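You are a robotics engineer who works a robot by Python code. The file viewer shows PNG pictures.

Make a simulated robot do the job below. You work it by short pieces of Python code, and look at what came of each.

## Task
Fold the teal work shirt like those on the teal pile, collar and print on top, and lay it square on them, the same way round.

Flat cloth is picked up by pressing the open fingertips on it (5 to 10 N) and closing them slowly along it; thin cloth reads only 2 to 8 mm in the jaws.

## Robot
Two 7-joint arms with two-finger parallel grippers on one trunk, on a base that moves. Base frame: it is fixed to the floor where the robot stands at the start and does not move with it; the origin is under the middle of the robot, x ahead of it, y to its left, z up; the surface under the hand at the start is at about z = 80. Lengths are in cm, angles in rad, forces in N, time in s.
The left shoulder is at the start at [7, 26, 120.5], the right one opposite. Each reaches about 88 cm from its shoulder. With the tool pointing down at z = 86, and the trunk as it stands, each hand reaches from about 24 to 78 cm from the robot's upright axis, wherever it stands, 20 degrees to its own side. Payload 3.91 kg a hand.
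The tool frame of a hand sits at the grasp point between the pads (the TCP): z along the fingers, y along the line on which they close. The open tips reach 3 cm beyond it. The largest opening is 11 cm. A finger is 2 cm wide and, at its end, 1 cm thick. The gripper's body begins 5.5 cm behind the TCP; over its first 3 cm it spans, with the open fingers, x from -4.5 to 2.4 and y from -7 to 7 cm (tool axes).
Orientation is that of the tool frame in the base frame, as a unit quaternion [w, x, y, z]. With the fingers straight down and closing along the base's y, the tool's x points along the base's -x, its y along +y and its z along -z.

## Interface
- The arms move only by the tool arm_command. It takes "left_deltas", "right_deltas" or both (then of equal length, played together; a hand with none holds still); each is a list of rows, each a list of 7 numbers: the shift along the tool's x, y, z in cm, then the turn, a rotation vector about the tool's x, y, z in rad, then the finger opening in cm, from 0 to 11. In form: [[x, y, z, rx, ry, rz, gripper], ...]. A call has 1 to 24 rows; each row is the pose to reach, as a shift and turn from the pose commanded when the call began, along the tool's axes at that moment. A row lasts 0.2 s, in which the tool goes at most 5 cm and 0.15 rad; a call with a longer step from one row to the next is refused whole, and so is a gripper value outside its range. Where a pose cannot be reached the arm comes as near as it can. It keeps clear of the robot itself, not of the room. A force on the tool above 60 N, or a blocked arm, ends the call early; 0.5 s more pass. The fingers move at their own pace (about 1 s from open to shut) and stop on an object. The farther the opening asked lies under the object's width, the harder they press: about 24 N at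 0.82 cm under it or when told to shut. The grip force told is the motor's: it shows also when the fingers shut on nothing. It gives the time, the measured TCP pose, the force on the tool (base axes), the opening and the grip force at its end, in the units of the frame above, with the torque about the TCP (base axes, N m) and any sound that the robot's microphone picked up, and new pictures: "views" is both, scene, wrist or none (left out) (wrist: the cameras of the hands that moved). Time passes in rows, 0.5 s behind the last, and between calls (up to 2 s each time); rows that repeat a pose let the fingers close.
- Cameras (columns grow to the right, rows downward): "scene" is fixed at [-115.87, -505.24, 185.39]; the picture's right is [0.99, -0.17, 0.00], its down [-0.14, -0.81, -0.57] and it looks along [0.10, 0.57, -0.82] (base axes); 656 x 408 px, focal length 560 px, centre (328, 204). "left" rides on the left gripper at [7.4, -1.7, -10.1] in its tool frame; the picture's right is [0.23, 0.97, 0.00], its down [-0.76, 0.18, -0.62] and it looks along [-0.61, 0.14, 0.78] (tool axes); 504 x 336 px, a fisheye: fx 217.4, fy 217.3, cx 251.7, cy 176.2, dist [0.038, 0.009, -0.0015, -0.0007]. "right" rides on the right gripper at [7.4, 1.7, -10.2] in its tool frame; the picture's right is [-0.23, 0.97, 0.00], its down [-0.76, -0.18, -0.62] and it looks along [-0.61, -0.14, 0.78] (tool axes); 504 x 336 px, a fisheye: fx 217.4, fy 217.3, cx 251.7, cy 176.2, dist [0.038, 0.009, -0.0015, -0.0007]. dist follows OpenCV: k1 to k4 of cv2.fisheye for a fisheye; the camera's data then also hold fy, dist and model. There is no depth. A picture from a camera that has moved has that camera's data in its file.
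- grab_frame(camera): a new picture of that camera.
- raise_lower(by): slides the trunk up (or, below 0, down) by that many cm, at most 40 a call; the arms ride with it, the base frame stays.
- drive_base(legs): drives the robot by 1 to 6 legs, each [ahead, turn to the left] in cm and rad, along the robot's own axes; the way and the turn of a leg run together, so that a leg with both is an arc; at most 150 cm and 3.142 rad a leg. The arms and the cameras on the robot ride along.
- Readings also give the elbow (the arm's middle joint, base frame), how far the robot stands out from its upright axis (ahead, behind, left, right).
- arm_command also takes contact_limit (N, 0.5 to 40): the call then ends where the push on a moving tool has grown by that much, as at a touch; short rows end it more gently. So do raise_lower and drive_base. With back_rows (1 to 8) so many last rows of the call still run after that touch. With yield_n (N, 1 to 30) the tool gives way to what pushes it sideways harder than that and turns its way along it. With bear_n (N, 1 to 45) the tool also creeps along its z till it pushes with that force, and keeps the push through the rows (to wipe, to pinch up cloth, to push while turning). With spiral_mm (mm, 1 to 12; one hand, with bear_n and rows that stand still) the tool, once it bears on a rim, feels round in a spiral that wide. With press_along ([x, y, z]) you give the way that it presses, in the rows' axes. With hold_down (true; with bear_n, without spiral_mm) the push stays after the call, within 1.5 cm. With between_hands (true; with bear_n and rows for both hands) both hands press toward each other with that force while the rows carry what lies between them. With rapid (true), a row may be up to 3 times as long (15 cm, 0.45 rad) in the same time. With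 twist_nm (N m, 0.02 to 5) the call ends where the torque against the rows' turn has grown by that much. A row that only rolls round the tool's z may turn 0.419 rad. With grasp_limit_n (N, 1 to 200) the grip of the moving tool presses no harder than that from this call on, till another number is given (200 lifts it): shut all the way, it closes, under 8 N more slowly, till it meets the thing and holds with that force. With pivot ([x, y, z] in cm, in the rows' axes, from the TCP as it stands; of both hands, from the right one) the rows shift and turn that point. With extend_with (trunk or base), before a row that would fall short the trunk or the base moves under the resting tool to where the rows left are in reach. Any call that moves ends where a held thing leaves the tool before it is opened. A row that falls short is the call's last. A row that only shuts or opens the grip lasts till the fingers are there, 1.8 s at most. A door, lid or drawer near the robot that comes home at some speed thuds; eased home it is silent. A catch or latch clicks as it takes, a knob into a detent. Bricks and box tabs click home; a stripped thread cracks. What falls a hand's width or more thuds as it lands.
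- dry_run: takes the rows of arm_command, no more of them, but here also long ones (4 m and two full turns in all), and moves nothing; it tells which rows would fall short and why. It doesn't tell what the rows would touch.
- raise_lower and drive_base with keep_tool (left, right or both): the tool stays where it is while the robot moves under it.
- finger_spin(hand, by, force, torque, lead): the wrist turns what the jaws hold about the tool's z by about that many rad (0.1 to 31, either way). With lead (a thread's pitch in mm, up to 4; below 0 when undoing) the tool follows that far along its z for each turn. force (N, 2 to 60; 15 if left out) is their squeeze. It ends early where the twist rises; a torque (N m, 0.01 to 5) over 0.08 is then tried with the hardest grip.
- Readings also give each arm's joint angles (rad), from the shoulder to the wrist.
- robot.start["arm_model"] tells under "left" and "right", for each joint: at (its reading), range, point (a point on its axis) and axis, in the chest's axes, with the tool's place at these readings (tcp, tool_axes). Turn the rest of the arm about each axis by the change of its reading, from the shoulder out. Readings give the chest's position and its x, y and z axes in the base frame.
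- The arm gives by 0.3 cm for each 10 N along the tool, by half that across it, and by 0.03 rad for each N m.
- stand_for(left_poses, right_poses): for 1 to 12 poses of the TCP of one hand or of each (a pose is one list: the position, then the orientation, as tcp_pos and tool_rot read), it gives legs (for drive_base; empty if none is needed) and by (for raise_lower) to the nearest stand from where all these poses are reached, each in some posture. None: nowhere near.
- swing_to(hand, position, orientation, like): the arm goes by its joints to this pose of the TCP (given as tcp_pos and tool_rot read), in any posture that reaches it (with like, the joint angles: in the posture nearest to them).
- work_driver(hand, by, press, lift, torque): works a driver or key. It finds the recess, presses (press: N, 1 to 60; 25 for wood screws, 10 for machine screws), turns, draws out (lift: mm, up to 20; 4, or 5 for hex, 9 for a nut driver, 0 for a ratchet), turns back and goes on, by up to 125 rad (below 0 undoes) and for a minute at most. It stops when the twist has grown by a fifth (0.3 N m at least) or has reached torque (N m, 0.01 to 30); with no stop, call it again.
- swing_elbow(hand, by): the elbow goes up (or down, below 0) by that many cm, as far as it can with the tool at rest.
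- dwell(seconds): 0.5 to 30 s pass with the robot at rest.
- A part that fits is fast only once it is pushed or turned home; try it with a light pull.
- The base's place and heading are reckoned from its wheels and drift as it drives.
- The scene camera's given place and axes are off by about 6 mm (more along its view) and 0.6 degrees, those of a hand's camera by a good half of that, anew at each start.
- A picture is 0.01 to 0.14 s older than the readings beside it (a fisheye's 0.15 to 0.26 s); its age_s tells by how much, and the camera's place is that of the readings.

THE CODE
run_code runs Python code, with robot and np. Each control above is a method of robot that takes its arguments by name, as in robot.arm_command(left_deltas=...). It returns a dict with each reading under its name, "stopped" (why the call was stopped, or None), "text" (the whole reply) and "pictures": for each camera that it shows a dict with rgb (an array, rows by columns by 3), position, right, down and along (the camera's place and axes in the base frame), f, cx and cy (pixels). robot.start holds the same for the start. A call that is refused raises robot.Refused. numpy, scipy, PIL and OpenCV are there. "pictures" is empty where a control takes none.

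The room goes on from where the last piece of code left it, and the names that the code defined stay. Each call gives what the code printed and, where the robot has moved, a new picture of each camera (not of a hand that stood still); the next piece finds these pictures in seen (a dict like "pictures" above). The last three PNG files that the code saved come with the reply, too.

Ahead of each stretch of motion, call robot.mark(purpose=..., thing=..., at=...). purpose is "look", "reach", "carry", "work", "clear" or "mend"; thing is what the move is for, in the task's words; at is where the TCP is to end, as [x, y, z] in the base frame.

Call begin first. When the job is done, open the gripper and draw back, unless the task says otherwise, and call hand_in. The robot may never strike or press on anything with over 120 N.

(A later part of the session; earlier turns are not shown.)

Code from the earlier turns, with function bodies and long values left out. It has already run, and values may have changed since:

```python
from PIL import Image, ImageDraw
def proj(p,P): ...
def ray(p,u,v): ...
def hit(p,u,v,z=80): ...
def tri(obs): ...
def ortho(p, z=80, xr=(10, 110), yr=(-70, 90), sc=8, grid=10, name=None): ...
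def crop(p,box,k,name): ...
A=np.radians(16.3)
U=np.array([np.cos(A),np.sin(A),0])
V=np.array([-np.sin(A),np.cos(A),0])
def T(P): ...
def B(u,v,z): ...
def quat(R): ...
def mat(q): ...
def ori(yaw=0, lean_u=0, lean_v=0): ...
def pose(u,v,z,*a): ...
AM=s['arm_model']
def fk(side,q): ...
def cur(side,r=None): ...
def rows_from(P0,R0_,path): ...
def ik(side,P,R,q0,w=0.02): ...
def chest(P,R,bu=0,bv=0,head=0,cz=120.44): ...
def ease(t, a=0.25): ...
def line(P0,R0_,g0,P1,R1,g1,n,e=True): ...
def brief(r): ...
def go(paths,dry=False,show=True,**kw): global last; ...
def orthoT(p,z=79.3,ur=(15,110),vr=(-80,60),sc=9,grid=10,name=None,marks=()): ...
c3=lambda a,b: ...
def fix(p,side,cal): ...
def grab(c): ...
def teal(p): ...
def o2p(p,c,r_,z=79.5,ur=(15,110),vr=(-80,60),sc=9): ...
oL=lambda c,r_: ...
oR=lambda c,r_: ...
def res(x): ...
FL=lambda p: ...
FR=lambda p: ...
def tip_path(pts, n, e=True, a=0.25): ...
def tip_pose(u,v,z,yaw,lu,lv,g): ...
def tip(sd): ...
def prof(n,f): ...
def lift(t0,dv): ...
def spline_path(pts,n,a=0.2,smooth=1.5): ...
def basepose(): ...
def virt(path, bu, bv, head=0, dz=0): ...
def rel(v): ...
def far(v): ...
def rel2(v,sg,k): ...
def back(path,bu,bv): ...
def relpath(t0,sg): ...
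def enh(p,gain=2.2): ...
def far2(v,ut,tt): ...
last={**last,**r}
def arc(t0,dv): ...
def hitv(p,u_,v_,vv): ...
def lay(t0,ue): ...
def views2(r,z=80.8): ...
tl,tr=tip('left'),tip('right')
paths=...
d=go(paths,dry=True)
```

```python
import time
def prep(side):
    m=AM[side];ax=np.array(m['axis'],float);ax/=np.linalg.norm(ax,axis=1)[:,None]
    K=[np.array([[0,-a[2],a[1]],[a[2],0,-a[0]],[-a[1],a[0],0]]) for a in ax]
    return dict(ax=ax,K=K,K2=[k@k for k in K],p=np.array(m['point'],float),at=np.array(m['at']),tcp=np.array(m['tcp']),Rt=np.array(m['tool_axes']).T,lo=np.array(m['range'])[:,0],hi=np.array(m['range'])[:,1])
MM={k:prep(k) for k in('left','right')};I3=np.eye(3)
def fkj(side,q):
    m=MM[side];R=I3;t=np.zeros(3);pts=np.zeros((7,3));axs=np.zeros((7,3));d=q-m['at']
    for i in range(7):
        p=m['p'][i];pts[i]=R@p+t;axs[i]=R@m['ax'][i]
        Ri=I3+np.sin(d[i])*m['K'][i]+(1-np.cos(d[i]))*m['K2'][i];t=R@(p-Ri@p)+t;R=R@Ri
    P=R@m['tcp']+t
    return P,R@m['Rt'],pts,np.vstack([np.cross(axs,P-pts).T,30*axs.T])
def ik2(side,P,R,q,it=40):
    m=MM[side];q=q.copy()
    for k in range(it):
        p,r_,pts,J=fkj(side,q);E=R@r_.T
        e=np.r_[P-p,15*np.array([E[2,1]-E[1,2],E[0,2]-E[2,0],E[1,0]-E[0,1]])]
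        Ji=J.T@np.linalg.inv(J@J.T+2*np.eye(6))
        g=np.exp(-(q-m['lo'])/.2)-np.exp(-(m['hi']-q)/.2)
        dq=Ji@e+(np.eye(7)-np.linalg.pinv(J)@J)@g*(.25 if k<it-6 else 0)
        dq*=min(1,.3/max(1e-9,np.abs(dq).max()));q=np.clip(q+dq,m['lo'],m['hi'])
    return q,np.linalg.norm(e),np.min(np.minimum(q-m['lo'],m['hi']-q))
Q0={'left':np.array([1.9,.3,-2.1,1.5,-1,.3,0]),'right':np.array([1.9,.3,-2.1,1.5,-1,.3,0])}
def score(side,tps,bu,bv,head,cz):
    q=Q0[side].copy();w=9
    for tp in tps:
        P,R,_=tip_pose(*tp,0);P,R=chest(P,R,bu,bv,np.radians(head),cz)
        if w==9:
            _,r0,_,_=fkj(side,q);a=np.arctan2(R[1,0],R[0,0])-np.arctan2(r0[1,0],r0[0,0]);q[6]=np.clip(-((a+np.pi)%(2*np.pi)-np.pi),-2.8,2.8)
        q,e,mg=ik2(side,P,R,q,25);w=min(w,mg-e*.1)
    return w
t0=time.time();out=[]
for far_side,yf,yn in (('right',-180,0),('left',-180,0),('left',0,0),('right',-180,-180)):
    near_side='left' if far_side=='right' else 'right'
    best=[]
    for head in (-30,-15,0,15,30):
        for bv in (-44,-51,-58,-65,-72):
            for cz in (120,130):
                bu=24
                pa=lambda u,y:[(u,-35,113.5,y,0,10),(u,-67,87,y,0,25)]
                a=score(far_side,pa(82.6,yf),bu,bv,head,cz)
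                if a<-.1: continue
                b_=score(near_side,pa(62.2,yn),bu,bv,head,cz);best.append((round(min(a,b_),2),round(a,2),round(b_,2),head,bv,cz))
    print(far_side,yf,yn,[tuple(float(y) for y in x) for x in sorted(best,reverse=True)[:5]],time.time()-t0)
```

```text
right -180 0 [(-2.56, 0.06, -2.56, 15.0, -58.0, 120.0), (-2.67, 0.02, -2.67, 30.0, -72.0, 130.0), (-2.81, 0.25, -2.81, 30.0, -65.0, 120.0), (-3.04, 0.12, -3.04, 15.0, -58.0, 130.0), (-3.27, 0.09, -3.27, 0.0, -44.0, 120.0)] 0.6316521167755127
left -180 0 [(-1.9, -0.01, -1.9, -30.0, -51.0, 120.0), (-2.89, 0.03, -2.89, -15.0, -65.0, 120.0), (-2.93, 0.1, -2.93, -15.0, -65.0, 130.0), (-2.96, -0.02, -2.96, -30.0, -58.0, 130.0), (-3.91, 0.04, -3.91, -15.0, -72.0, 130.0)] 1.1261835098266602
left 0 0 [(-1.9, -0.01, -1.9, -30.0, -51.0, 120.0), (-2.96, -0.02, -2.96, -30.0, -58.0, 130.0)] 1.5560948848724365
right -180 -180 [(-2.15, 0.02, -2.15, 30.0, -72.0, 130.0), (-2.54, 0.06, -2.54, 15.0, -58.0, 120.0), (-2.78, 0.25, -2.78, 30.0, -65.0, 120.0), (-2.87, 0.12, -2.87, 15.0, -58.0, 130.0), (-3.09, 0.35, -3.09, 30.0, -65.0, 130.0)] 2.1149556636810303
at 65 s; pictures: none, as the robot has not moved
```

```python
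def solve(side,tp,bu,bv,head,cz,q=None):
    P,R,_=tip_pose(*tp,0);P,R=chest(P,R,bu,bv,np.radians(head),cz)
    if q is None:
        q=Q0[side].copy();_,r0,_,_=fkj(side,q);a=np.arctan2(R[1,0],R[0,0])-np.arctan2(r0[1,0],r0[0,0]);a=(a+np.pi)%(2*np.pi)-np.pi
        q[6]=np.clip(a if side=='left' else -a,-2.8,2.8)
    return ik2(side,P,R,q,40)
def score(side,tps,*a):
    q=None;w=9
    for tp in tps:
        q,e,mg=solve(side,tp,*a,q=q);w=min(w,mg-e*.1)
    return w
for sd in('left','right'):
  for yaw in (0,-180):
    print(sd,yaw)
    for z in (87,113):
      for uu in (35,45,55,62):
        print('  z',z,'ahead',uu,[ (vv,float(round(score(sd,[(uu,vv*(1 if sd=='left' else -1),z,yaw,0,0)],0,0,0,120.4),1))) for vv in (40,30,20,10,0,-10,-20)])
```

```text
left 0
  z 87 ahead 35 [(40, 0.2), (30, -0.3), (20, -1.3), (10, -1.8), (0, -1.9), (-10, -1.6), (-20, -0.9)]
  z 87 ahead 45 [(40, 0.3), (30, 0.1), (20, -0.3), (10, -0.7), (0, -0.7), (-10, -0.5), (-20, -1.1)]
  z 87 ahead 55 [(40, 0.3), (30, 0.3), (20, 0.2), (10, 0.1), (0, 0.1), (-10, 0.0), (-20, -2.0)]
  z 87 ahead 62 [(40, 0.3), (30, 0.3), (20, 0.3), (10, 0.3), (0, 0.2), (-10, -0.9), (-20, -1.8)]
  z 113 ahead 35 [(40, 0.0), (30, -0.2), (20, -1.2), (10, -1.7), (0, -1.8), (-10, -1.6), (-20, -1.1)]
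  z 113 ahead 45 [(40, 0.1), (30, 0.2), (20, -0.2), (10, -0.6), (0, -0.6), (-10, -0.4), (-20, -1.2)]
  z 113 ahead 55 [(40, 0.1), (30, 0.2), (20, 0.3), (10, 0.1), (0, 0.1), (-10, -0.4), (-20, -1.9)]
  z 113 ahead 62 [(40, 0.0), (30, 0.1), (20, 0.2), (10, 0.2), (0, 0.1), (-10, -0.9), (-20, -2.1)]
left -180
  z 87 ahead 35 [(40, 0.2), (30, 0.1), (20, 0.1), (10, 0.2), (0, 0.3), (-10, 0.1), (-20, -1.0)]
  z 87 ahead 45 [(40, 0.3), (30, 0.3), (20, 0.4), (10, 0.4), (0, 0.3), (-10, 0.1), (-20, -1.2)]
  z 87 ahead 55 [(40, 0.3), (30, 0.4), (20, 0.4), (10, 0.4), (0, 0.3), (-10, -0.0), (-20, -2.0)]
  z 87 ahead 62 [(40, 0.3), (30, 0.4), (20, 0.4), (10, 0.4), (0, 0.2), (-10, -0.9), (-20, -2.3)]
  z 113 ahead 35 [(40, 0.0), (30, 0.1), (20, 0.1), (10, 0.3), (0, 0.4), (-10, 0.2), (-20, -0.5)]
  z 113 ahead 45 [(40, 0.1), (30, 0.2), (20, 0.4), (10, 0.4), (0, 0.4), (-10, 0.1), (-20, -1.0)]
  z 113 ahead 55 [(40, 0.1), (30, 0.2), (20, 0.3), (10, 0.4), (0, 0.2), (-10, -0.2), (-20, -1.4)]
  z 113 ahead 62 [(40, 0.0), (30, 0.1), (20, 0.2), (10, 0.2), (0, 0.0), (-10, -0.8), (-20, -1.4)]
right 0
  z 87 ahead 35 [(40, 0.2), (30, -0.3), (20, -1.3), (10, -1.8), (0, -1.9), (-10, -1.6), (-20, -0.9)]
  z 87 ahead 45 [(40, 0.3), (30, 0.1), (20, -0.3), (10, -0.7), (0, -0.7), (-10, -0.5), (-20, -1.2)]
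  z 87 ahead 55 [(40, 0.3), (30, 0.3), (20, 0.2), (10, 0.1), (0, 0.1), (-10, 0.0), (-20, -2.0)]
  z 87 ahead 62 [(40, 0.3), (30, 0.3), (20, 0.3), (10, 0.3), (0, 0.2), (-10, -0.9), (-20, -1.8)]
  z 113 ahead 35 [(40, 0.0), (30, -0.2), (20, -1.2), (10, -1.7), (0, -1.8), (-10, -1.6), (-20, -1.1)]
  z 113 ahead 45 [(40, 0.1), (30, 0.2), (20, -0.2), (10, -0.6), (0, -0.6), (-10, -0.4), (-20, -1.2)]
  z 113 ahead 55 [(40, 0.1), (30, 0.2), (20, 0.3), (10, 0.1), (0, 0.1), (-10, -0.4), (-20, -1.9)]
  z 113 ahead 62 [(40, 0.0), (30, 0.1), (20, 0.2), (10, 0.2), (0, 0.1), (-10, -0.9), (-20, -2.1)]
right -180
  z 87 ahead 35 [(40, 0.2), (30, 0.1), (20, 0.1), (10, 0.2), (0, 0.3), (-10, 0.1), (-20, -1.0)]
  z 87 ahead 45 [(40, 0.3), (30, 0.3), (20, 0.4), (10, 0.4), (0, 0.3), (-10, 0.1), (-20, -1.2)]
  z 87 ahead 55 [(40, 0.3), (30, 0.4), (20, 0.4), (10, 0.4), (0, 0.3), (-10, -0.0), (-20, -2.0)]
  z 87 ahead 62 [(40, 0.3), (30, 0.4), (20, 0.4), (10, 0.4), (0, 0.2), (-10, -0.9), (-20, -2.3)]
  z 113 ahead 35 [(40, 0.0), (30, 0.1), (20, 0.1), (10, 0.3), (0, 0.4), (-10, 0.2), (-20, -0.5)]
  z 113 ahead 45 [(40, 0.1), (30, 0.2), (20, 0.4), (10, 0.4), (0, 0.4), (-10, 0.1), (-20, -1.0)]
  z 113 ahead 55 [(40, 0.1), (30, 0.2), (20, 0.3), (10, 0.4), (0, 0.2), (-10, -0.2), (-20, -1.4)]
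  z 113 ahead 62 [(40, 0.0), (30, 0.1), (20, 0.2), (10, 0.2), (0, 0.0), (-10, -0.8), (-20, -1.4)]
at 65 s; pictures: none, as the robot has not moved
```

```python
t0=time.time()
for far_side in ('left','right'):
    near_side='left' if far_side=='right' else 'right'
    best=[]
    for bu in (24,28):
      for head in ((-45,-38,-30,-22,-15) if far_side=='left' else (15,22,30,38,45)):
        for bv in (range(-34,-56,-3) if far_side=='left' else range(-62,-84,-3)):
            for cz in (120,):
                pa=lambda u:[(u,-37,113,-180,0,20),(u,-66.5,87,-180,0,20)]
                a=score(far_side,pa(81.8),bu,bv,head,cz)
                if a<-.3: continue
                b_=score(near_side,pa(63),bu,bv,head,cz);best.append((round(min(a,b_),2),round(a,2),round(b_,2),bu,bv,head,cz))
    print(far_side,[tuple(float(y) for y in x) for x in sorted(best,reverse=True)[:6]],time.time()-t0)
```

```text
left [(0.04, 0.07, 0.04, 28.0, -40.0, -38.0, 120.0), (0.02, 0.11, 0.02, 28.0, -46.0, -30.0, 120.0), (0.0, 0.06, 0.0, 28.0, -37.0, -45.0, 120.0), (-0.02, -0.02, 0.01, 28.0, -55.0, -15.0, 120.0), (-0.11, 0.1, -0.11, 28.0, -52.0, -22.0, 120.0), (-0.14, 0.07, -0.14, 28.0, -43.0, -38.0, 120.0)] 1.471038818359375
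right [(-0.46, -0.28, -0.46, 28.0, -71.0, 15.0, 120.0), (-0.51, 0.04, -0.51, 28.0, -80.0, 30.0, 120.0), (-0.61, 0.04, -0.61, 28.0, -74.0, 22.0, 120.0), (-0.7, -0.02, -0.7, 24.0, -74.0, 22.0, 120.0), (-0.75, 0.16, -0.75, 28.0, -83.0, 38.0, 120.0), (-0.79, 0.06, -0.79, 28.0, -68.0, 15.0, 120.0)] 3.251899003982544
at 65 s; pictures: none, as the robot has not moved
```

```python
tl,tr=tip('left'),tip('right')
def rel3(t0,sg,end):
    v=t0[1];u0=t0[0]-.3
    o=[tip_pose(u0,v,t0[2]+.3,-90,-27,0,2.5)]*2
    o+=spline_path([(u0,v,t0[2]+.3,-90,-27,0,2.5),(u0+.9,v+sg*2.2,83.3,-90,-24,0,2.5),(u0+1.5,v+sg*4.2,85,-90,-19,0,2.5),(u0+1.2,v+sg*4.8,88,-90,-12,0,3),(u0,v+sg*4,92,-93,-6,0,4)],7,a=.25,smooth=.8)
    return o
pl=rel3(tl,1,None);pr=rel3(tr,-1,None)
hl=tip_pose(62,9,106,-180,0,0,7);hr=tip_pose(43,-3,100,-180,0,0,7)
pl2=line(*pl[-1],*hl,15);pr2=line(*pr[-1],*hr,15)
d=go({'left':pl+pl2,'right':pr+pr2},dry=True)
def mid(u): return [tip_pose(*x) for x in [(u,8,90,-180,0,0,7),(u,8,81,-180,0,0,7),(u,8,100,-180,0,0,0),(u,8,121,-180,0,0,0)]]
d2=go({'left':pl[::2]+pl2[4::5]+mid(62),'right':pr[::2]+pr2[4::5]+mid(43)},dry=True)
```

```text
every row is in reach
every row is in reach
at 65 s; pictures: scene
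```

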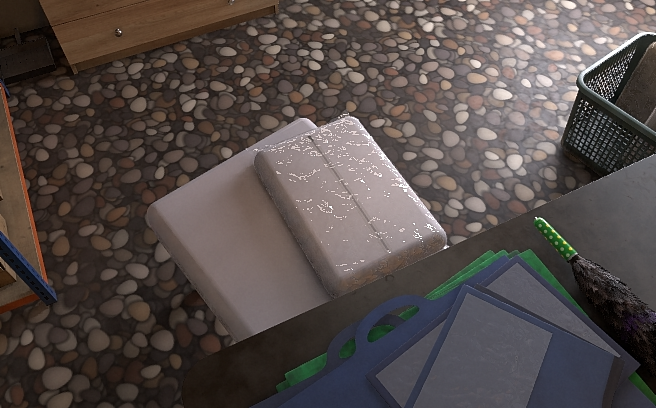

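```python
robot.mark(purpose='clear',thing='teal work shirt, far fold',at=[float(x) for x in pl[-1][0]])
r=go({'left':pl,'right':pr},views='none')
robot.mark(purpose='reach',thing='teal work shirt, both edges at mid length',at=[float(x) for x in B(62,8,84)])
pl2=line(*cur('left'),4,*hl,16);pr2=line(*cur('right'),4,*hr,16)
r=go({'left':pl2+[pl2[-1]]*2,'right':pr2+[pr2[-1]]*2},views='wrist')
L15=r['pictures']['left'];R15=r['pictures']['right']
orthoT(FL(enh(L15,1.4)),81.2,ur=(25,80),vr=(-40,55),sc=14,grid=5,name='oL.png');orthoT(FR(enh(R15,1.4)),81.2,ur=(25,80),vr=(-40,55),sc=14,grid=5,name='oR.png')
Image.fromarray(enh(L15,1.4)['rgb']).resize((1512,1008),Image.BICUBIC).save('l.png')
```

```text
t 67.3 stopped None
left uvz [64.15 42.68 95.  ] F [ 0.   0.  -0.2] w 4.12 grip 0.0 q [1.976, 0.812, -2.295, 1.552, -1.239, 0.347, 0.627]
right uvz [ 64.14 -26.91  94.96] F [-0.4  0.1  0. ] w 3.89 grip 0.1 q [1.897, 0.501, -2.115, 1.726, -1.192, 0.319, -1.911]
t 70.9 stopped None
left uvz [ 62.05   9.02 109.01] F [ 0.4 -0.1 -0.2] w 6.91 grip 0.1 q [2.201, 0.227, -2.025, 1.796, -1.14, 0.538, -0.023]
right uvz [ 42.98  -3.03 103.01] F [0.1 0.6 0.1] w 6.97 grip 0.1 q [2.026, -0.031, -1.649, 2.29, -1.194, 0.278, 0.78]
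at 71 s; pictures: scene, right, left, oL.png, oR.png, l.png
```

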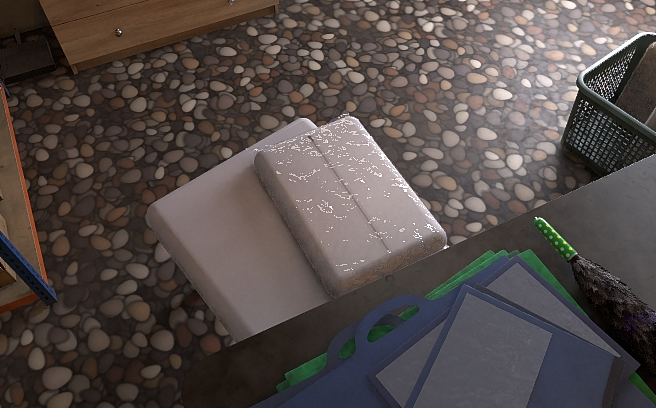

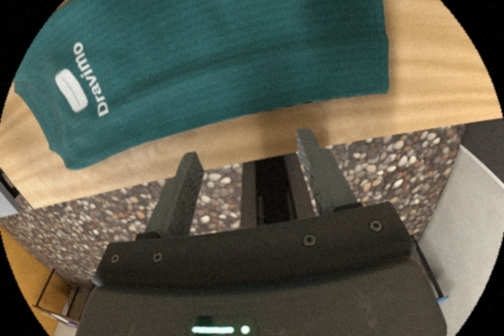

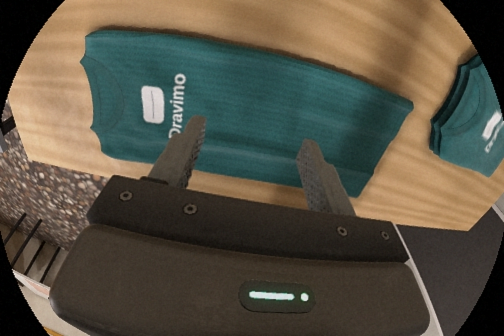

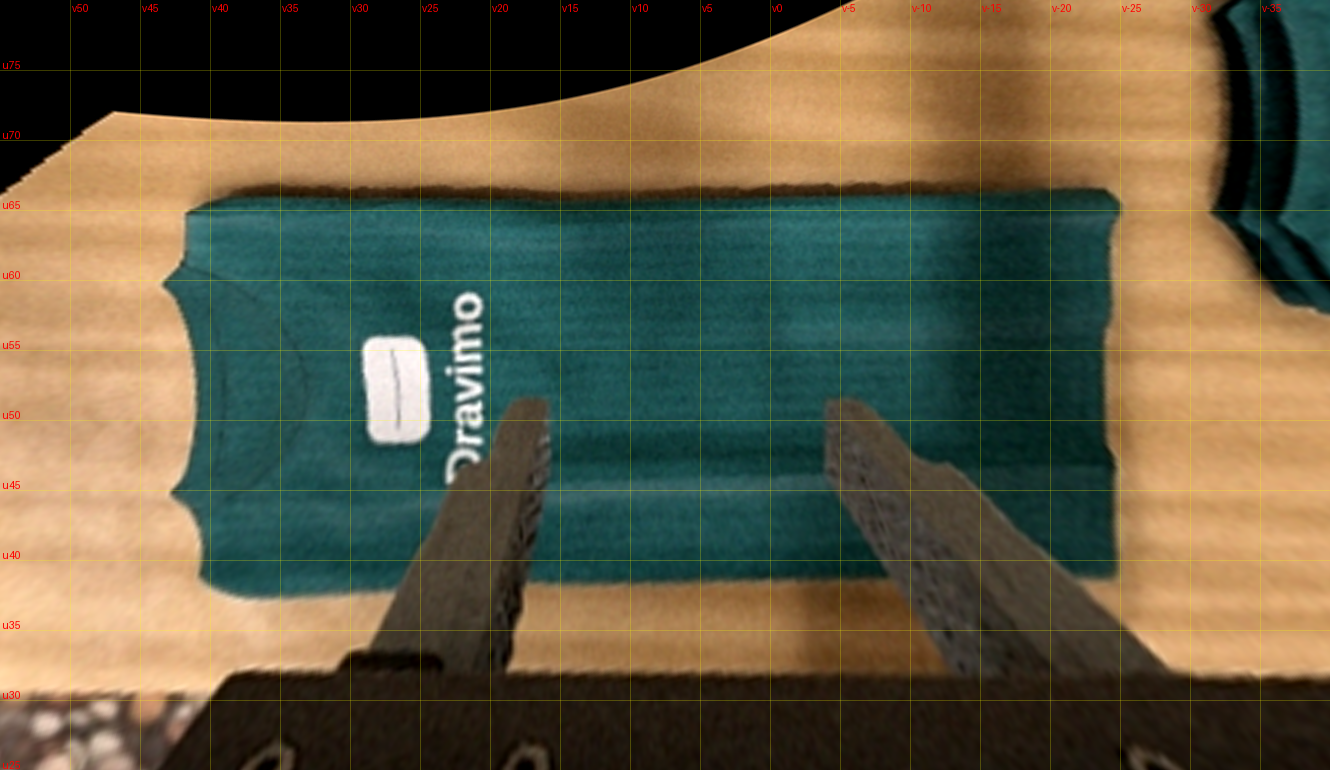

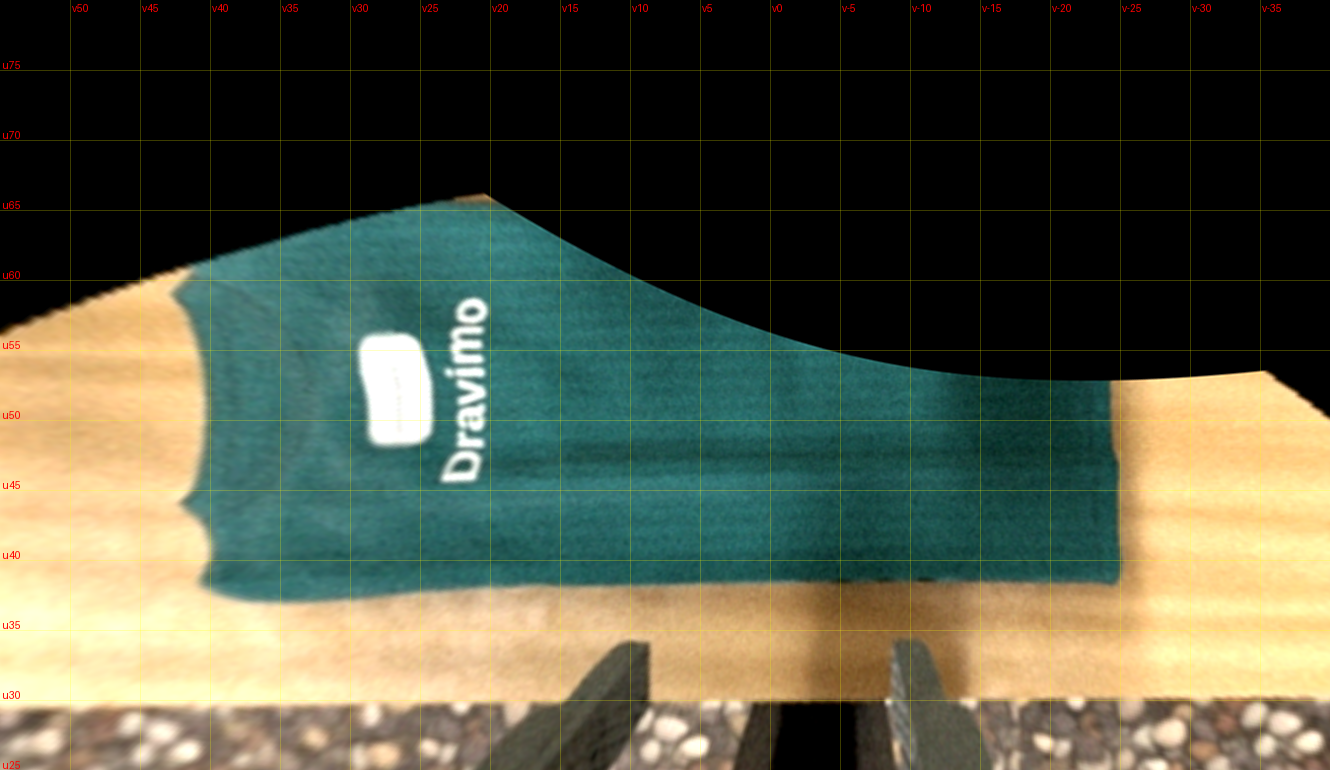

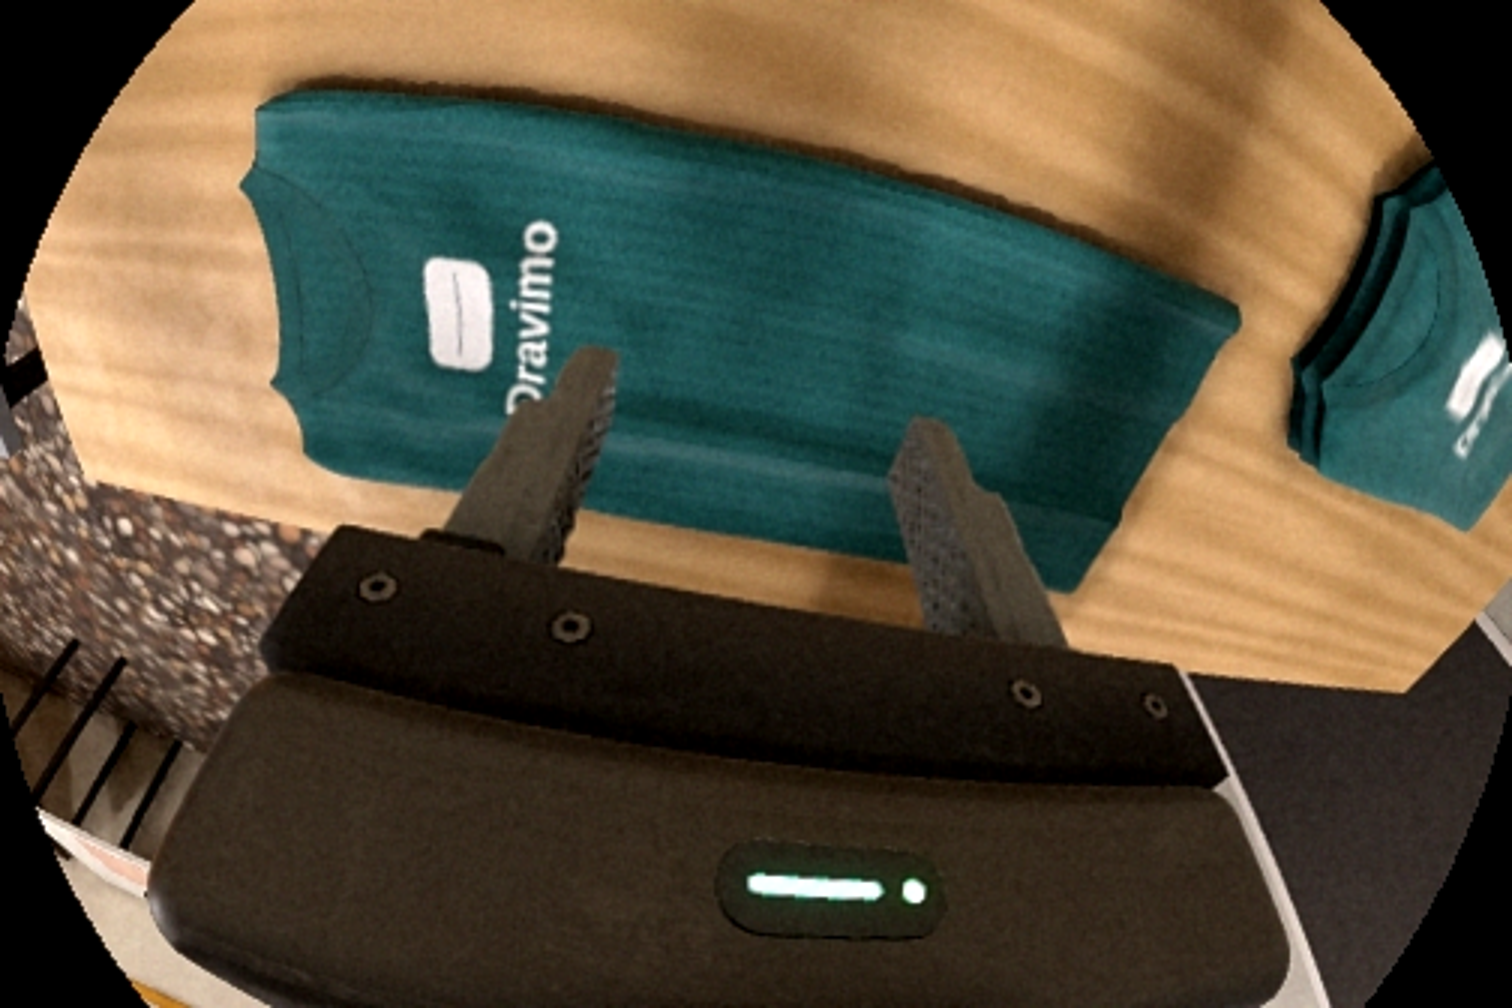

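```python
p=FL(L15)
for nm,uv in (('neck far',c3(238,187)),('neck near',c3(271,383)),('hem mid',c3(1185,425))):print(nm,T(hit(p,*uv,80.3)))
for z in (83.5,84.5):print('pile near-bottom corner',T(hit(p,*c3(1468,532),z)),'near shoulder',T(hit(p,*c3(1317,468),z)))
paths={'left':line(*cur('left'),7,B(61.5,8.1,84.7),ori(-180),7,10),
       'right':spline_path([(*tip('right'),-180,0,0,7),(42.6,7.5,87,-180,0,0,7),(42.6,8.1,81.7,-180,0,0,7)],10,smooth=2)}
d=go(paths,dry=True)
if 'every row' in d['text']:
    r=go(paths,views='none')
    rows=[[0,0,0,0,0,0,7]]*7
    r=robot.arm_command(left_deltas=rows,right_deltas=rows,bear_n=8,views='wrist');last={**last,**r};brief(r)
```

```text
neck far [59.4 44.2 80.3]
neck near [44.2 43.4 80.3]
hem mid [ 56.4 -26.   80.3]
pile near-bottom corner [ 58.9 -72.1  83.5] near shoulder [ 58.2 -39.1  83.5]
pile near-bottom corner [ 59.2 -69.8  84.5] near shoulder [ 58.5 -37.7  84.5]
every row is in reach
t 73.4 stopped None
left uvz [61.45  8.07 84.66] F [-0.1  0.3 -0.2] w 6.91 grip 0.0 q [1.719, 0.136, -2.199, 1.719, -0.953, 0.059, -0.016]
right uvz [42.66  8.11 84.64] F [-0.2  0.4  0.3] w 6.97 grip 0.1 q [1.604, -0.393, -1.97, 1.792, -1.159, -0.058, 0.599]
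t 75.1 stopped None
left uvz [61.5   8.12 83.42] F [0.6 0.6 8. ] w 6.91 grip 0.0 q [1.693, 0.133, -2.208, 1.696, -0.942, 0.044, -0.031]
right uvz [42.61  8.1  83.45] F [-0.1 -0.5  6.5] w 6.97 grip 0.1 q [1.578, -0.398, -1.995, 1.772, -1.148, -0.077, 0.583]
at 75 s; pictures: scene, right, left
```

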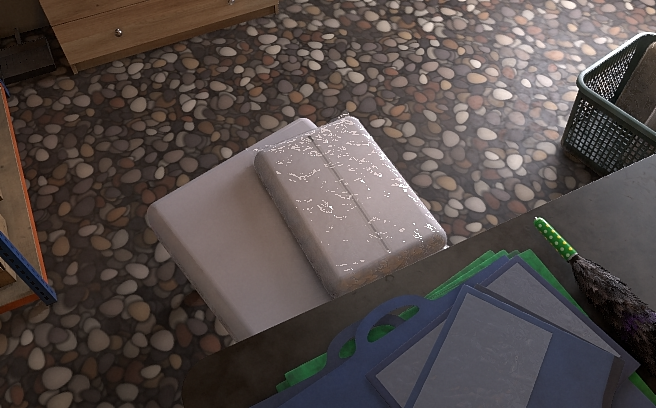

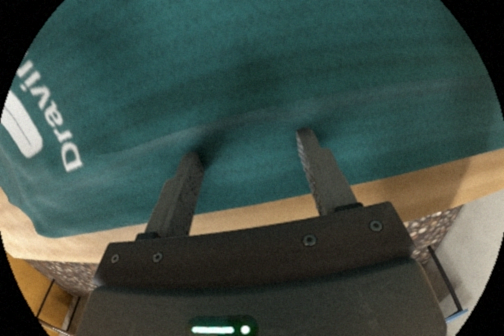

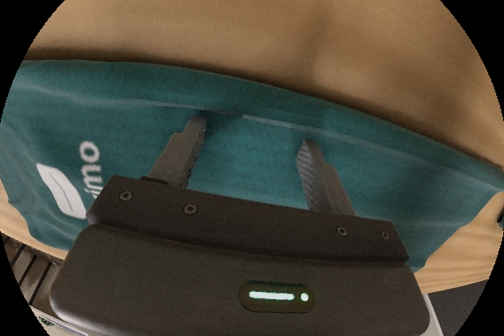

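```python
L16=seen['left'];R16=seen['right']
rows=[[0,0,0,0,0,0,float(g)] for g in [6.4,5.8,5.2,4.6,4,3.4,2.8,2.2,1.6,0,0]]
r=robot.arm_command(left_deltas=rows,right_deltas=rows,bear_n=8,views='wrist');last={**last,**r};brief(r)
L17=r['pictures']['left'];R17=r['pictures']['right']
crop(enh(L17,1.8),(0,20,504,280),3,'cL.png');crop(enh(R17,1.8),(0,0,504,270),3,'cR.png')
```

```text
t 84.7 stopped None
left uvz [61.49  7.96 83.42] F [ 0.1 -0.9  7.8] w 0.89 grip 5.5 q [1.689, 0.134, -2.204, 1.691, -0.942, 0.051, -0.04]
right uvz [42.54  8.02 83.44] F [ 0.5 -0.3  8.4] w 0.79 grip 21.1 q [1.576, -0.396, -1.993, 1.777, -1.152, -0.082, 0.588]
at 85 s; pictures: scene, right, left, cL.png, cR.png
```

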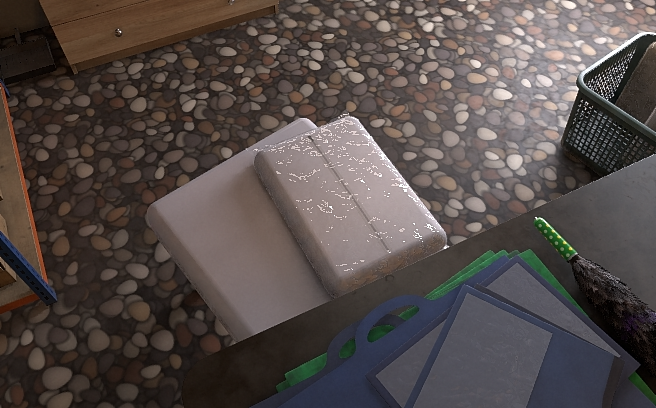

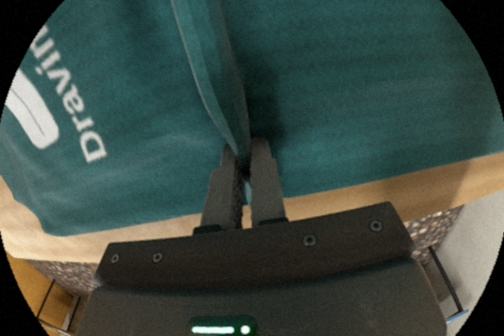

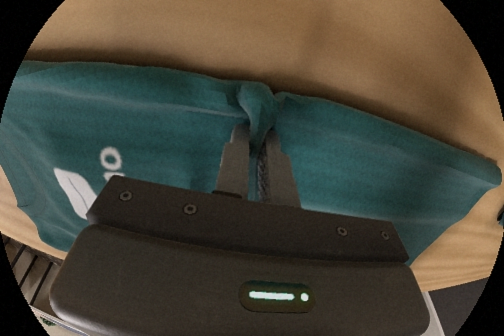

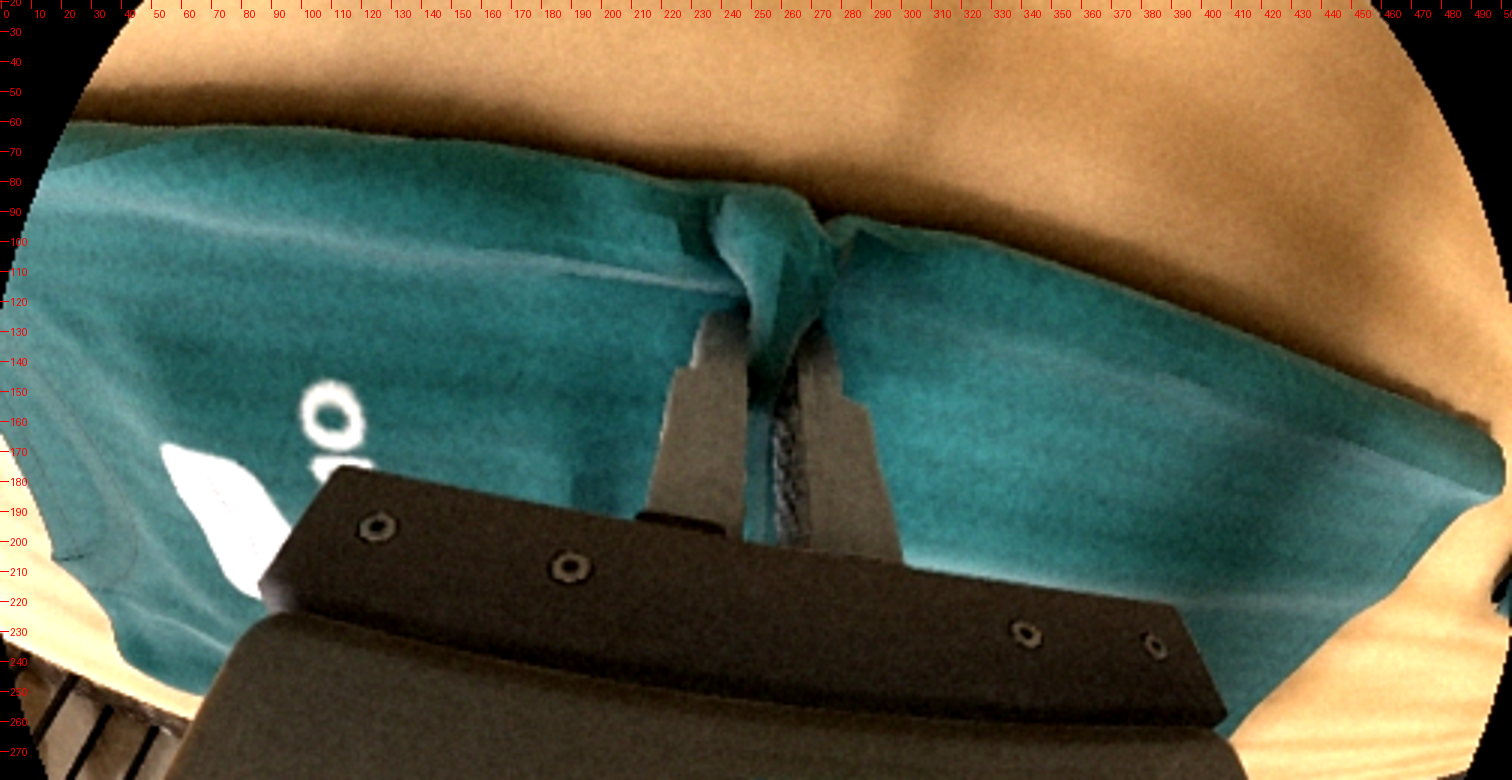

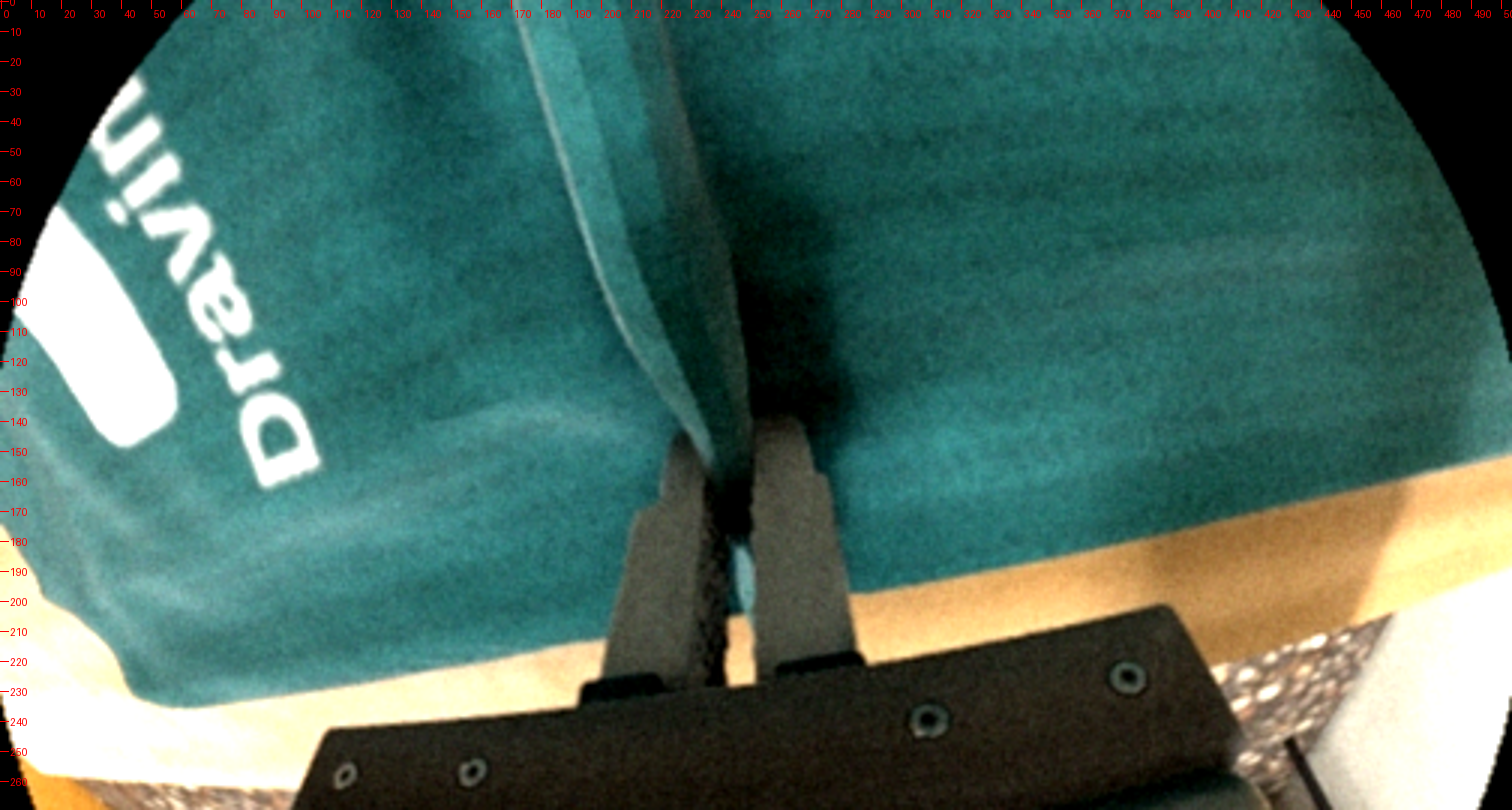

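```python
uf,un=81.9,62.9
s1=lambda u:[(u,-30,121,-180,0,0),(u,-30,113.5,-180,0,0),(u,-49,103,-180,0,8)]
s2=lambda u:[(u,-49,103,-180,0,8),(u,-66.5,87,-180,0,28),(u,-70,92,-180,0,20)]
out=[];t0=time.time()
for bu in (20,23):
  for bv in (-38,-42,-46,-50,-54):
    for cz in (120.4,127):
        def best(sf,heads):
            o=[(min(score('left',sf(uf),bu,bv,hd,cz),score('right',sf(un),bu,bv,hd,cz)),hd) for hd in heads];return max(o)
        a=best(s1,range(-20,21,5));b_=best(s2,range(-50,-4,5));out.append((round(min(a[0],b_[0]),2),bu,bv,cz,round(a[0],2),a[1],round(b_[0],2),b_[1]))
for o in sorted(out,reverse=True)[:10]:print([float(x) for x in o])
print(time.time()-t0)
```

```text
[-0.68, 23.0, -46.0, 120.4, -0.15, 0.0, -0.68, -40.0]
[-0.71, 23.0, -50.0, 120.4, -0.28, 5.0, -0.71, -35.0]
[-0.72, 23.0, -54.0, 120.4, -0.46, 10.0, -0.72, -25.0]
[-0.75, 23.0, -42.0, 120.4, -0.04, -5.0, -0.75, -45.0]
[-0.83, 23.0, -46.0, 127.0, -0.08, 0.0, -0.83, -40.0]
[-0.87, 23.0, -50.0, 127.0, -0.2, 5.0, -0.87, -35.0]
[-0.94, 23.0, -54.0, 127.0, -0.38, 10.0, -0.94, -30.0]
[-0.99, 20.0, -50.0, 120.4, -0.74, 5.0, -0.99, -35.0]
[-1.02, 20.0, -54.0, 120.4, -0.97, 5.0, -1.02, -30.0]
[-1.2, 20.0, -54.0, 127.0, -0.73, 10.0, -1.2, -30.0]
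14.576375246047974
at 85 s; pictures: none, as the robot has not moved
```

```python
t0=time.time()
for tilt in (0,15,25):
  for bu in (23,27):
    o=[]
    for bv in range(-42,-80,-4):
        for hd in range(-45,6,5):
            a=score('left',[(uf,-66.5,87,-180,0,tilt)],bu,bv,hd,120.4)
            if a<-.2: continue
            b_=score('right',[(un,-66.5,87,-180,0,tilt)],bu,bv,hd,120.4);o.append((round(min(a,b_),2),round(a,2),round(b_,2),bv,hd))
    print('end',tilt,bu,[[float(y) for y in x] for x in sorted(o,reverse=True)[:6]])
for tilt in (0,15):
  for bu in (23,27):
    o=[]
    for bv in range(-42,-64,-4):
        oo=[]
        for hd in range(-30,31,5):
            a=score('left',[(uf,-33,113.5,-180,0,tilt)],bu,bv,hd,120.4)
            b_=score('right',[(un,-33,113.5,-180,0,tilt)],bu,bv,hd,120.4);oo.append((round(min(a,b_),2),round(a,2),round(b_,2),bv,hd))
        o.append(max(oo))
    print('start',tilt,bu,[[float(y) for y in x] for x in o])
print(time.time()-t0)
```

```text
end 0 23 [[0.36, 0.36, 0.37, -42.0, -30.0], [0.35, 0.35, 0.38, -46.0, -25.0], [0.32, 0.32, 0.38, -50.0, -20.0], [0.3, 0.3, 0.37, -54.0, -15.0], [0.29, 0.38, 0.29, -50.0, -25.0], [0.28, 0.39, 0.28, -54.0, -20.0]]
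end 0 27 [[0.38, 0.38, 0.41, -42.0, -30.0], [0.37, 0.37, 0.41, -46.0, -25.0], [0.35, 0.35, 0.39, -50.0, -20.0], [0.33, 0.33, 0.37, -54.0, -15.0], [0.32, 0.4, 0.32, -46.0, -30.0], [0.32, 0.39, 0.32, -42.0, -35.0]]
end 15 23 [[0.26, 0.26, 0.32, -58.0, -25.0], [0.26, 0.26, 0.31, -62.0, -20.0], [0.26, 0.26, 0.3, -66.0, -15.0], [0.26, 0.26, 0.29, -70.0, -10.0], [0.25, 0.25, 0.31, -54.0, -30.0], [0.25, 0.25, 0.27, -74.0, -5.0]]
end 15 27 [[0.29, 0.29, 0.34, -58.0, -25.0], [0.29, 0.29, 0.32, -62.0, -20.0], [0.29, 0.29, 0.3, -66.0, -15.0], [0.28, 0.28, 0.35, -50.0, -35.0], [0.28, 0.28, 0.35, -54.0, -30.0], [0.27, 0.29, 0.27, -70.0, -10.0]]
end 25 23 [[0.18, 0.18, 0.26, -62.0, -30.0], [0.18, 0.18, 0.26, -66.0, -25.0], [0.18, 0.18, 0.25, -70.0, -20.0], [0.18, 0.18, 0.24, -74.0, -15.0], [0.18, 0.18, 0.23, -78.0, -10.0], [0.17, 0.17, 0.35, -66.0, -20.0]]
end 25 27 [[0.21, 0.21, 0.36, -66.0, -20.0], [0.21, 0.21, 0.3, -58.0, -35.0], [0.21, 0.21, 0.29, -62.0, -30.0], [0.21, 0.21, 0.28, -66.0, -25.0], [0.21, 0.21, 0.26, -70.0, -20.0], [0.21, 0.21, 0.24, -74.0, -15.0]]
start 0 23 [[0.24, 0.24, 0.28, -42.0, 5.0], [0.18, 0.18, 0.26, -46.0, 10.0], [0.15, 0.2, 0.15, -50.0, 10.0], [0.11, 0.11, 0.13, -54.0, 15.0], [0.01, 0.1, 0.01, -58.0, 15.0], [-0.37, -0.37, -0.12, -62.0, 20.0]]
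start 0 27 [[0.29, 0.34, 0.29, -42.0, 5.0], [0.27, 0.3, 0.27, -46.0, 10.0], [0.25, 0.25, 0.25, -50.0, 15.0], [0.18, 0.18, 0.23, -54.0, 20.0], [0.11, 0.22, 0.11, -58.0, 20.0], [0.09, 0.09, 0.09, -62.0, 25.0]]
start 15 23 [[0.14, 0.14, 0.23, -42.0, -10.0], [0.13, 0.14, 0.13, -46.0, -10.0], [0.12, 0.12, 0.19, -50.0, 0.0], [0.1, 0.1, 0.17, -54.0, 5.0], [0.06, 0.1, 0.06, -58.0, 5.0], [0.03, 0.06, 0.03, -62.0, 10.0]]
start 15 27 [[0.21, 0.21, 0.33, -42.0, -5.0], [0.21, 0.21, 0.31, -46.0, 0.0], [0.2, 0.2, 0.28, -50.0, 5.0], [0.18, 0.19, 0.18, -54.0, 5.0], [0.15, 0.17, 0.15, -58.0, 10.0], [0.13, 0.15, 0.13, -62.0, 15.0]]
11.694632768630981
at 85 s; pictures: none, as the robot has not moved
```

```python
tl,tr=tip('left'),tip('right')
def lift3(t0,du): return spline_path([(*t0,-180,0,0,0),(t0[0]+du,8.0,95,-180,0,0,0),(t0[0]+du+1,8.0,110,-180,0,0,0),(t0[0]+du+4,7,120.5,-180,0,0,0)],22,smooth=3)
paths={'left':lift3(tl,.1),'right':lift3(tr,0)}
for k in paths: paths[k]+= [paths[k][-1]]*2
d=go(paths,dry=True)
if 'every row' in d['text']:
    robot.mark(purpose='work',thing='teal work shirt: fold it in half by lifting its middle',at=[float(x) for x in paths['left'][-1][0]])
    r=go(paths,views='wrist');print(tip('left'),tip('right'))
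    L18=r['pictures']['left'];R18=r['pictures']['right']
    crop(enh(L18,1.8),(120,0,400,220),4,'cL.png');crop(enh(R18,1.8),(110,0,390,220),4,'cR.png')
```

```text
every row is in reach
t 89.9 stopped None
left uvz [ 65.47   7.04 123.16] F [ 0.1  0.1 -1. ] w 0.81 grip 3.9 q [2.44, 0.038, -2.166, 1.388, -1.243, 0.944, -0.33]
right uvz [ 46.67   7.26 123.24] F [-0.3  0.3 -0.8] w 0.79 grip 20.7 q [2.513, -0.178, -1.662, 1.632, -1.171, 0.902, 0.38]
[ 65.46941601   7.05634725 120.16005395] [ 46.66663001   7.25094939 120.24002998]
at 90 s; pictures: scene, right, left, cL.png, cR.png
```

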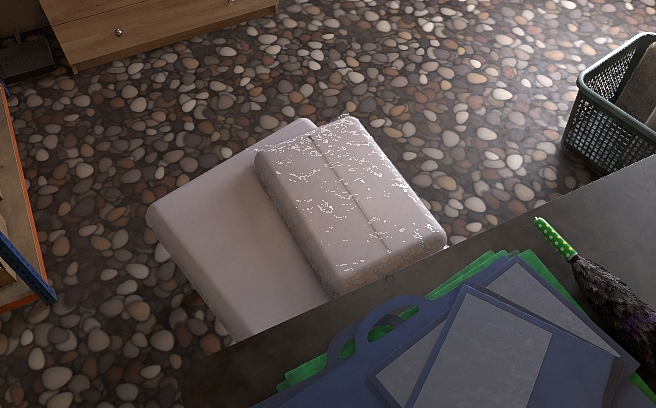

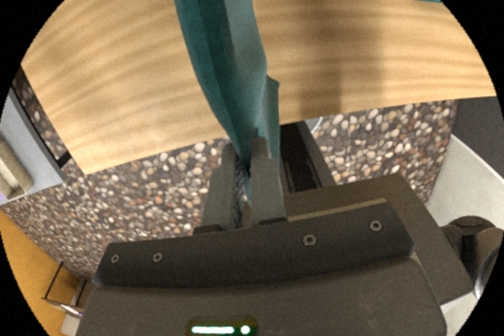

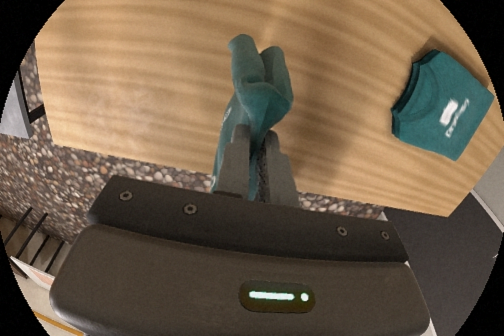

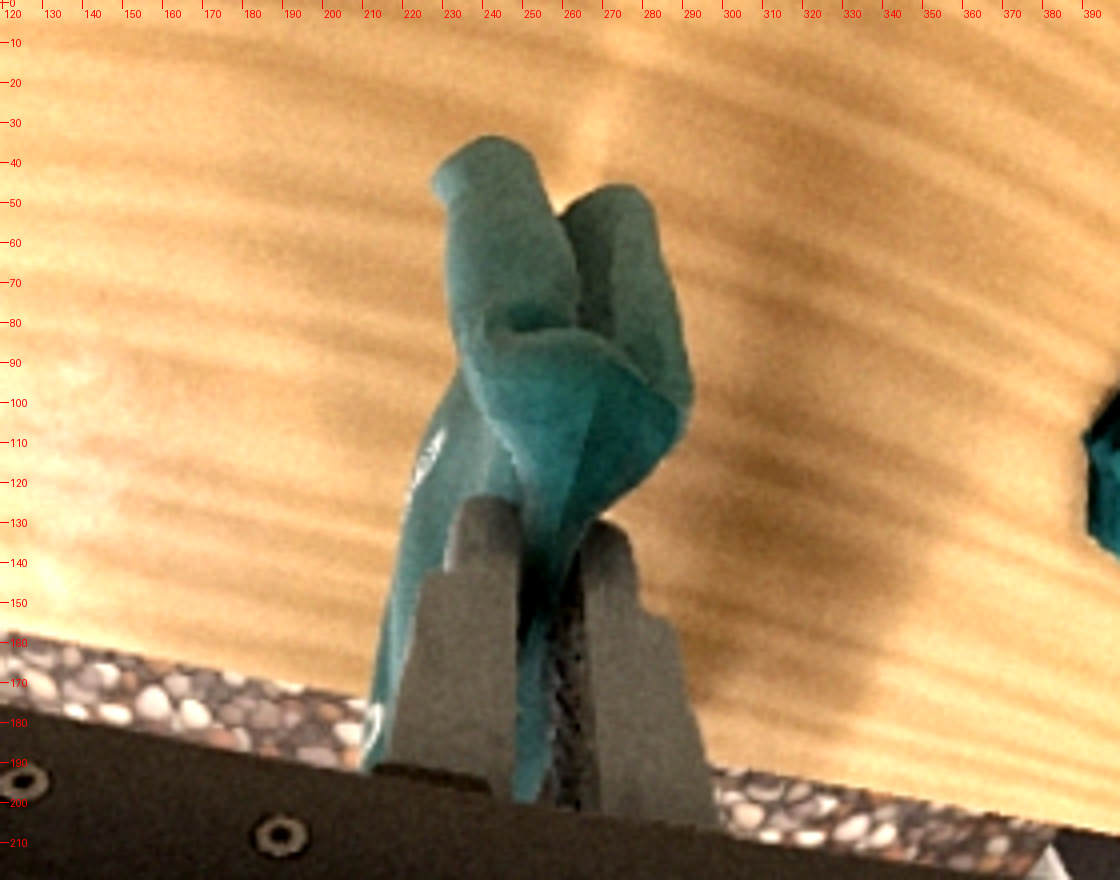

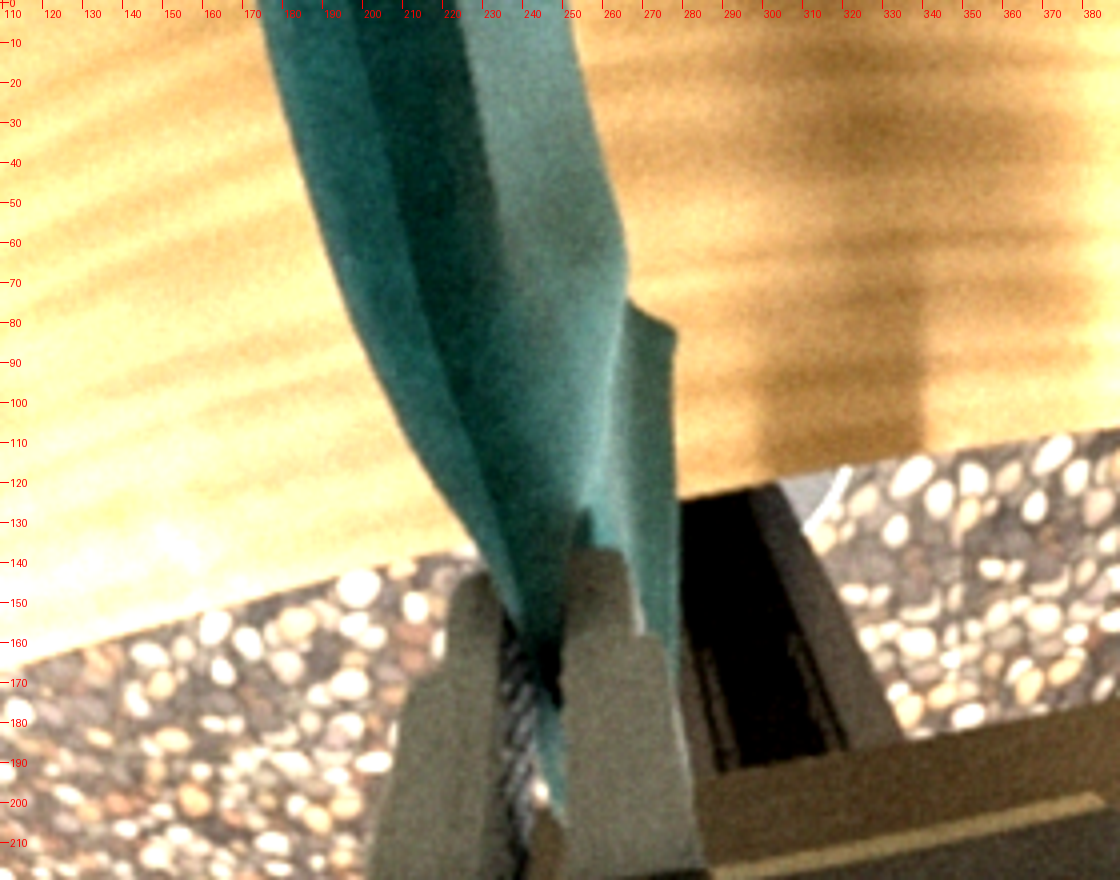

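```python
L18s=seen['left']
b,h=basepose();bu,bv=b@U,b@V;hd=h-A
Rr=(25-bu)/(1+np.sin(np.radians(12)));dv=Rr*np.cos(np.radians(12))
legs=[[0,float(-np.pi/2-hd)],[float(bv+52-dv),0],[float(Rr*np.radians(102)),float(np.radians(102))]];print(legs)
robot.mark(purpose='carry',thing='teal work shirt to the teal pile',at=[float(x) for x in B(81.9,-33,119)])
r=robot.drive_base(legs=legs);last={**last,**r};brief(r);print(T(basepose()[0]),np.degrees(basepose()[1]-A));print(r['text'][-400:])
r=robot.dwell(seconds=0.5);last={**last,**r}
L19=grab('left');R19=grab('right')
orthoT(FL(enh(L19,1.3)),84.3,ur=(25,100),vr=(-85,-10),sc=13,grid=5,name='oL.png')
```

```text
[[0, -1.565307658719821], [39.447128387484724, 0], [19.41557848944119, 1.7802358370342162]]
t 100.7 stopped None
left uvz [ 74.24 -34.2  123.17] F [-0.  -0.1 -0.8] w 0.79 grip 3.2 q [2.44, 0.045, -2.159, 1.393, -1.241, 0.937, -0.325]
right uvz [ 55.8  -37.98 123.25] F [-0.2  0.3 -0.3] w 0.73 grip 19.8 q [2.513, -0.178, -1.66, 1.634, -1.173, 0.901, 0.379]
[ 24.3 -53.9   0. ] 11.717636181897255
: 0.73
right_grip_force: 19.8
right_joint angles: [2.513, -0.178, -1.66, 1.634, -1.173, 0.901, 0.379]
right_elbow: [71.1, -45.9, 150.3]
trunk travel left (down, up): [-71.8, 22.2]
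robot x, y, heading: [38.45, -44.94, 0.489]
stands out: [63.0, 28.0, 33.0, 33.0]
chest position: [38.03, -45.2, 120.8]
chest axes: [[0.881, 0.4731, 0.0002], [-0.4731, 0.881, 0.0004], [0.0, -0.0005, 1.0]]
cut short: leg 3
at 101 s; pictures: scene, right, left, oL.png
```

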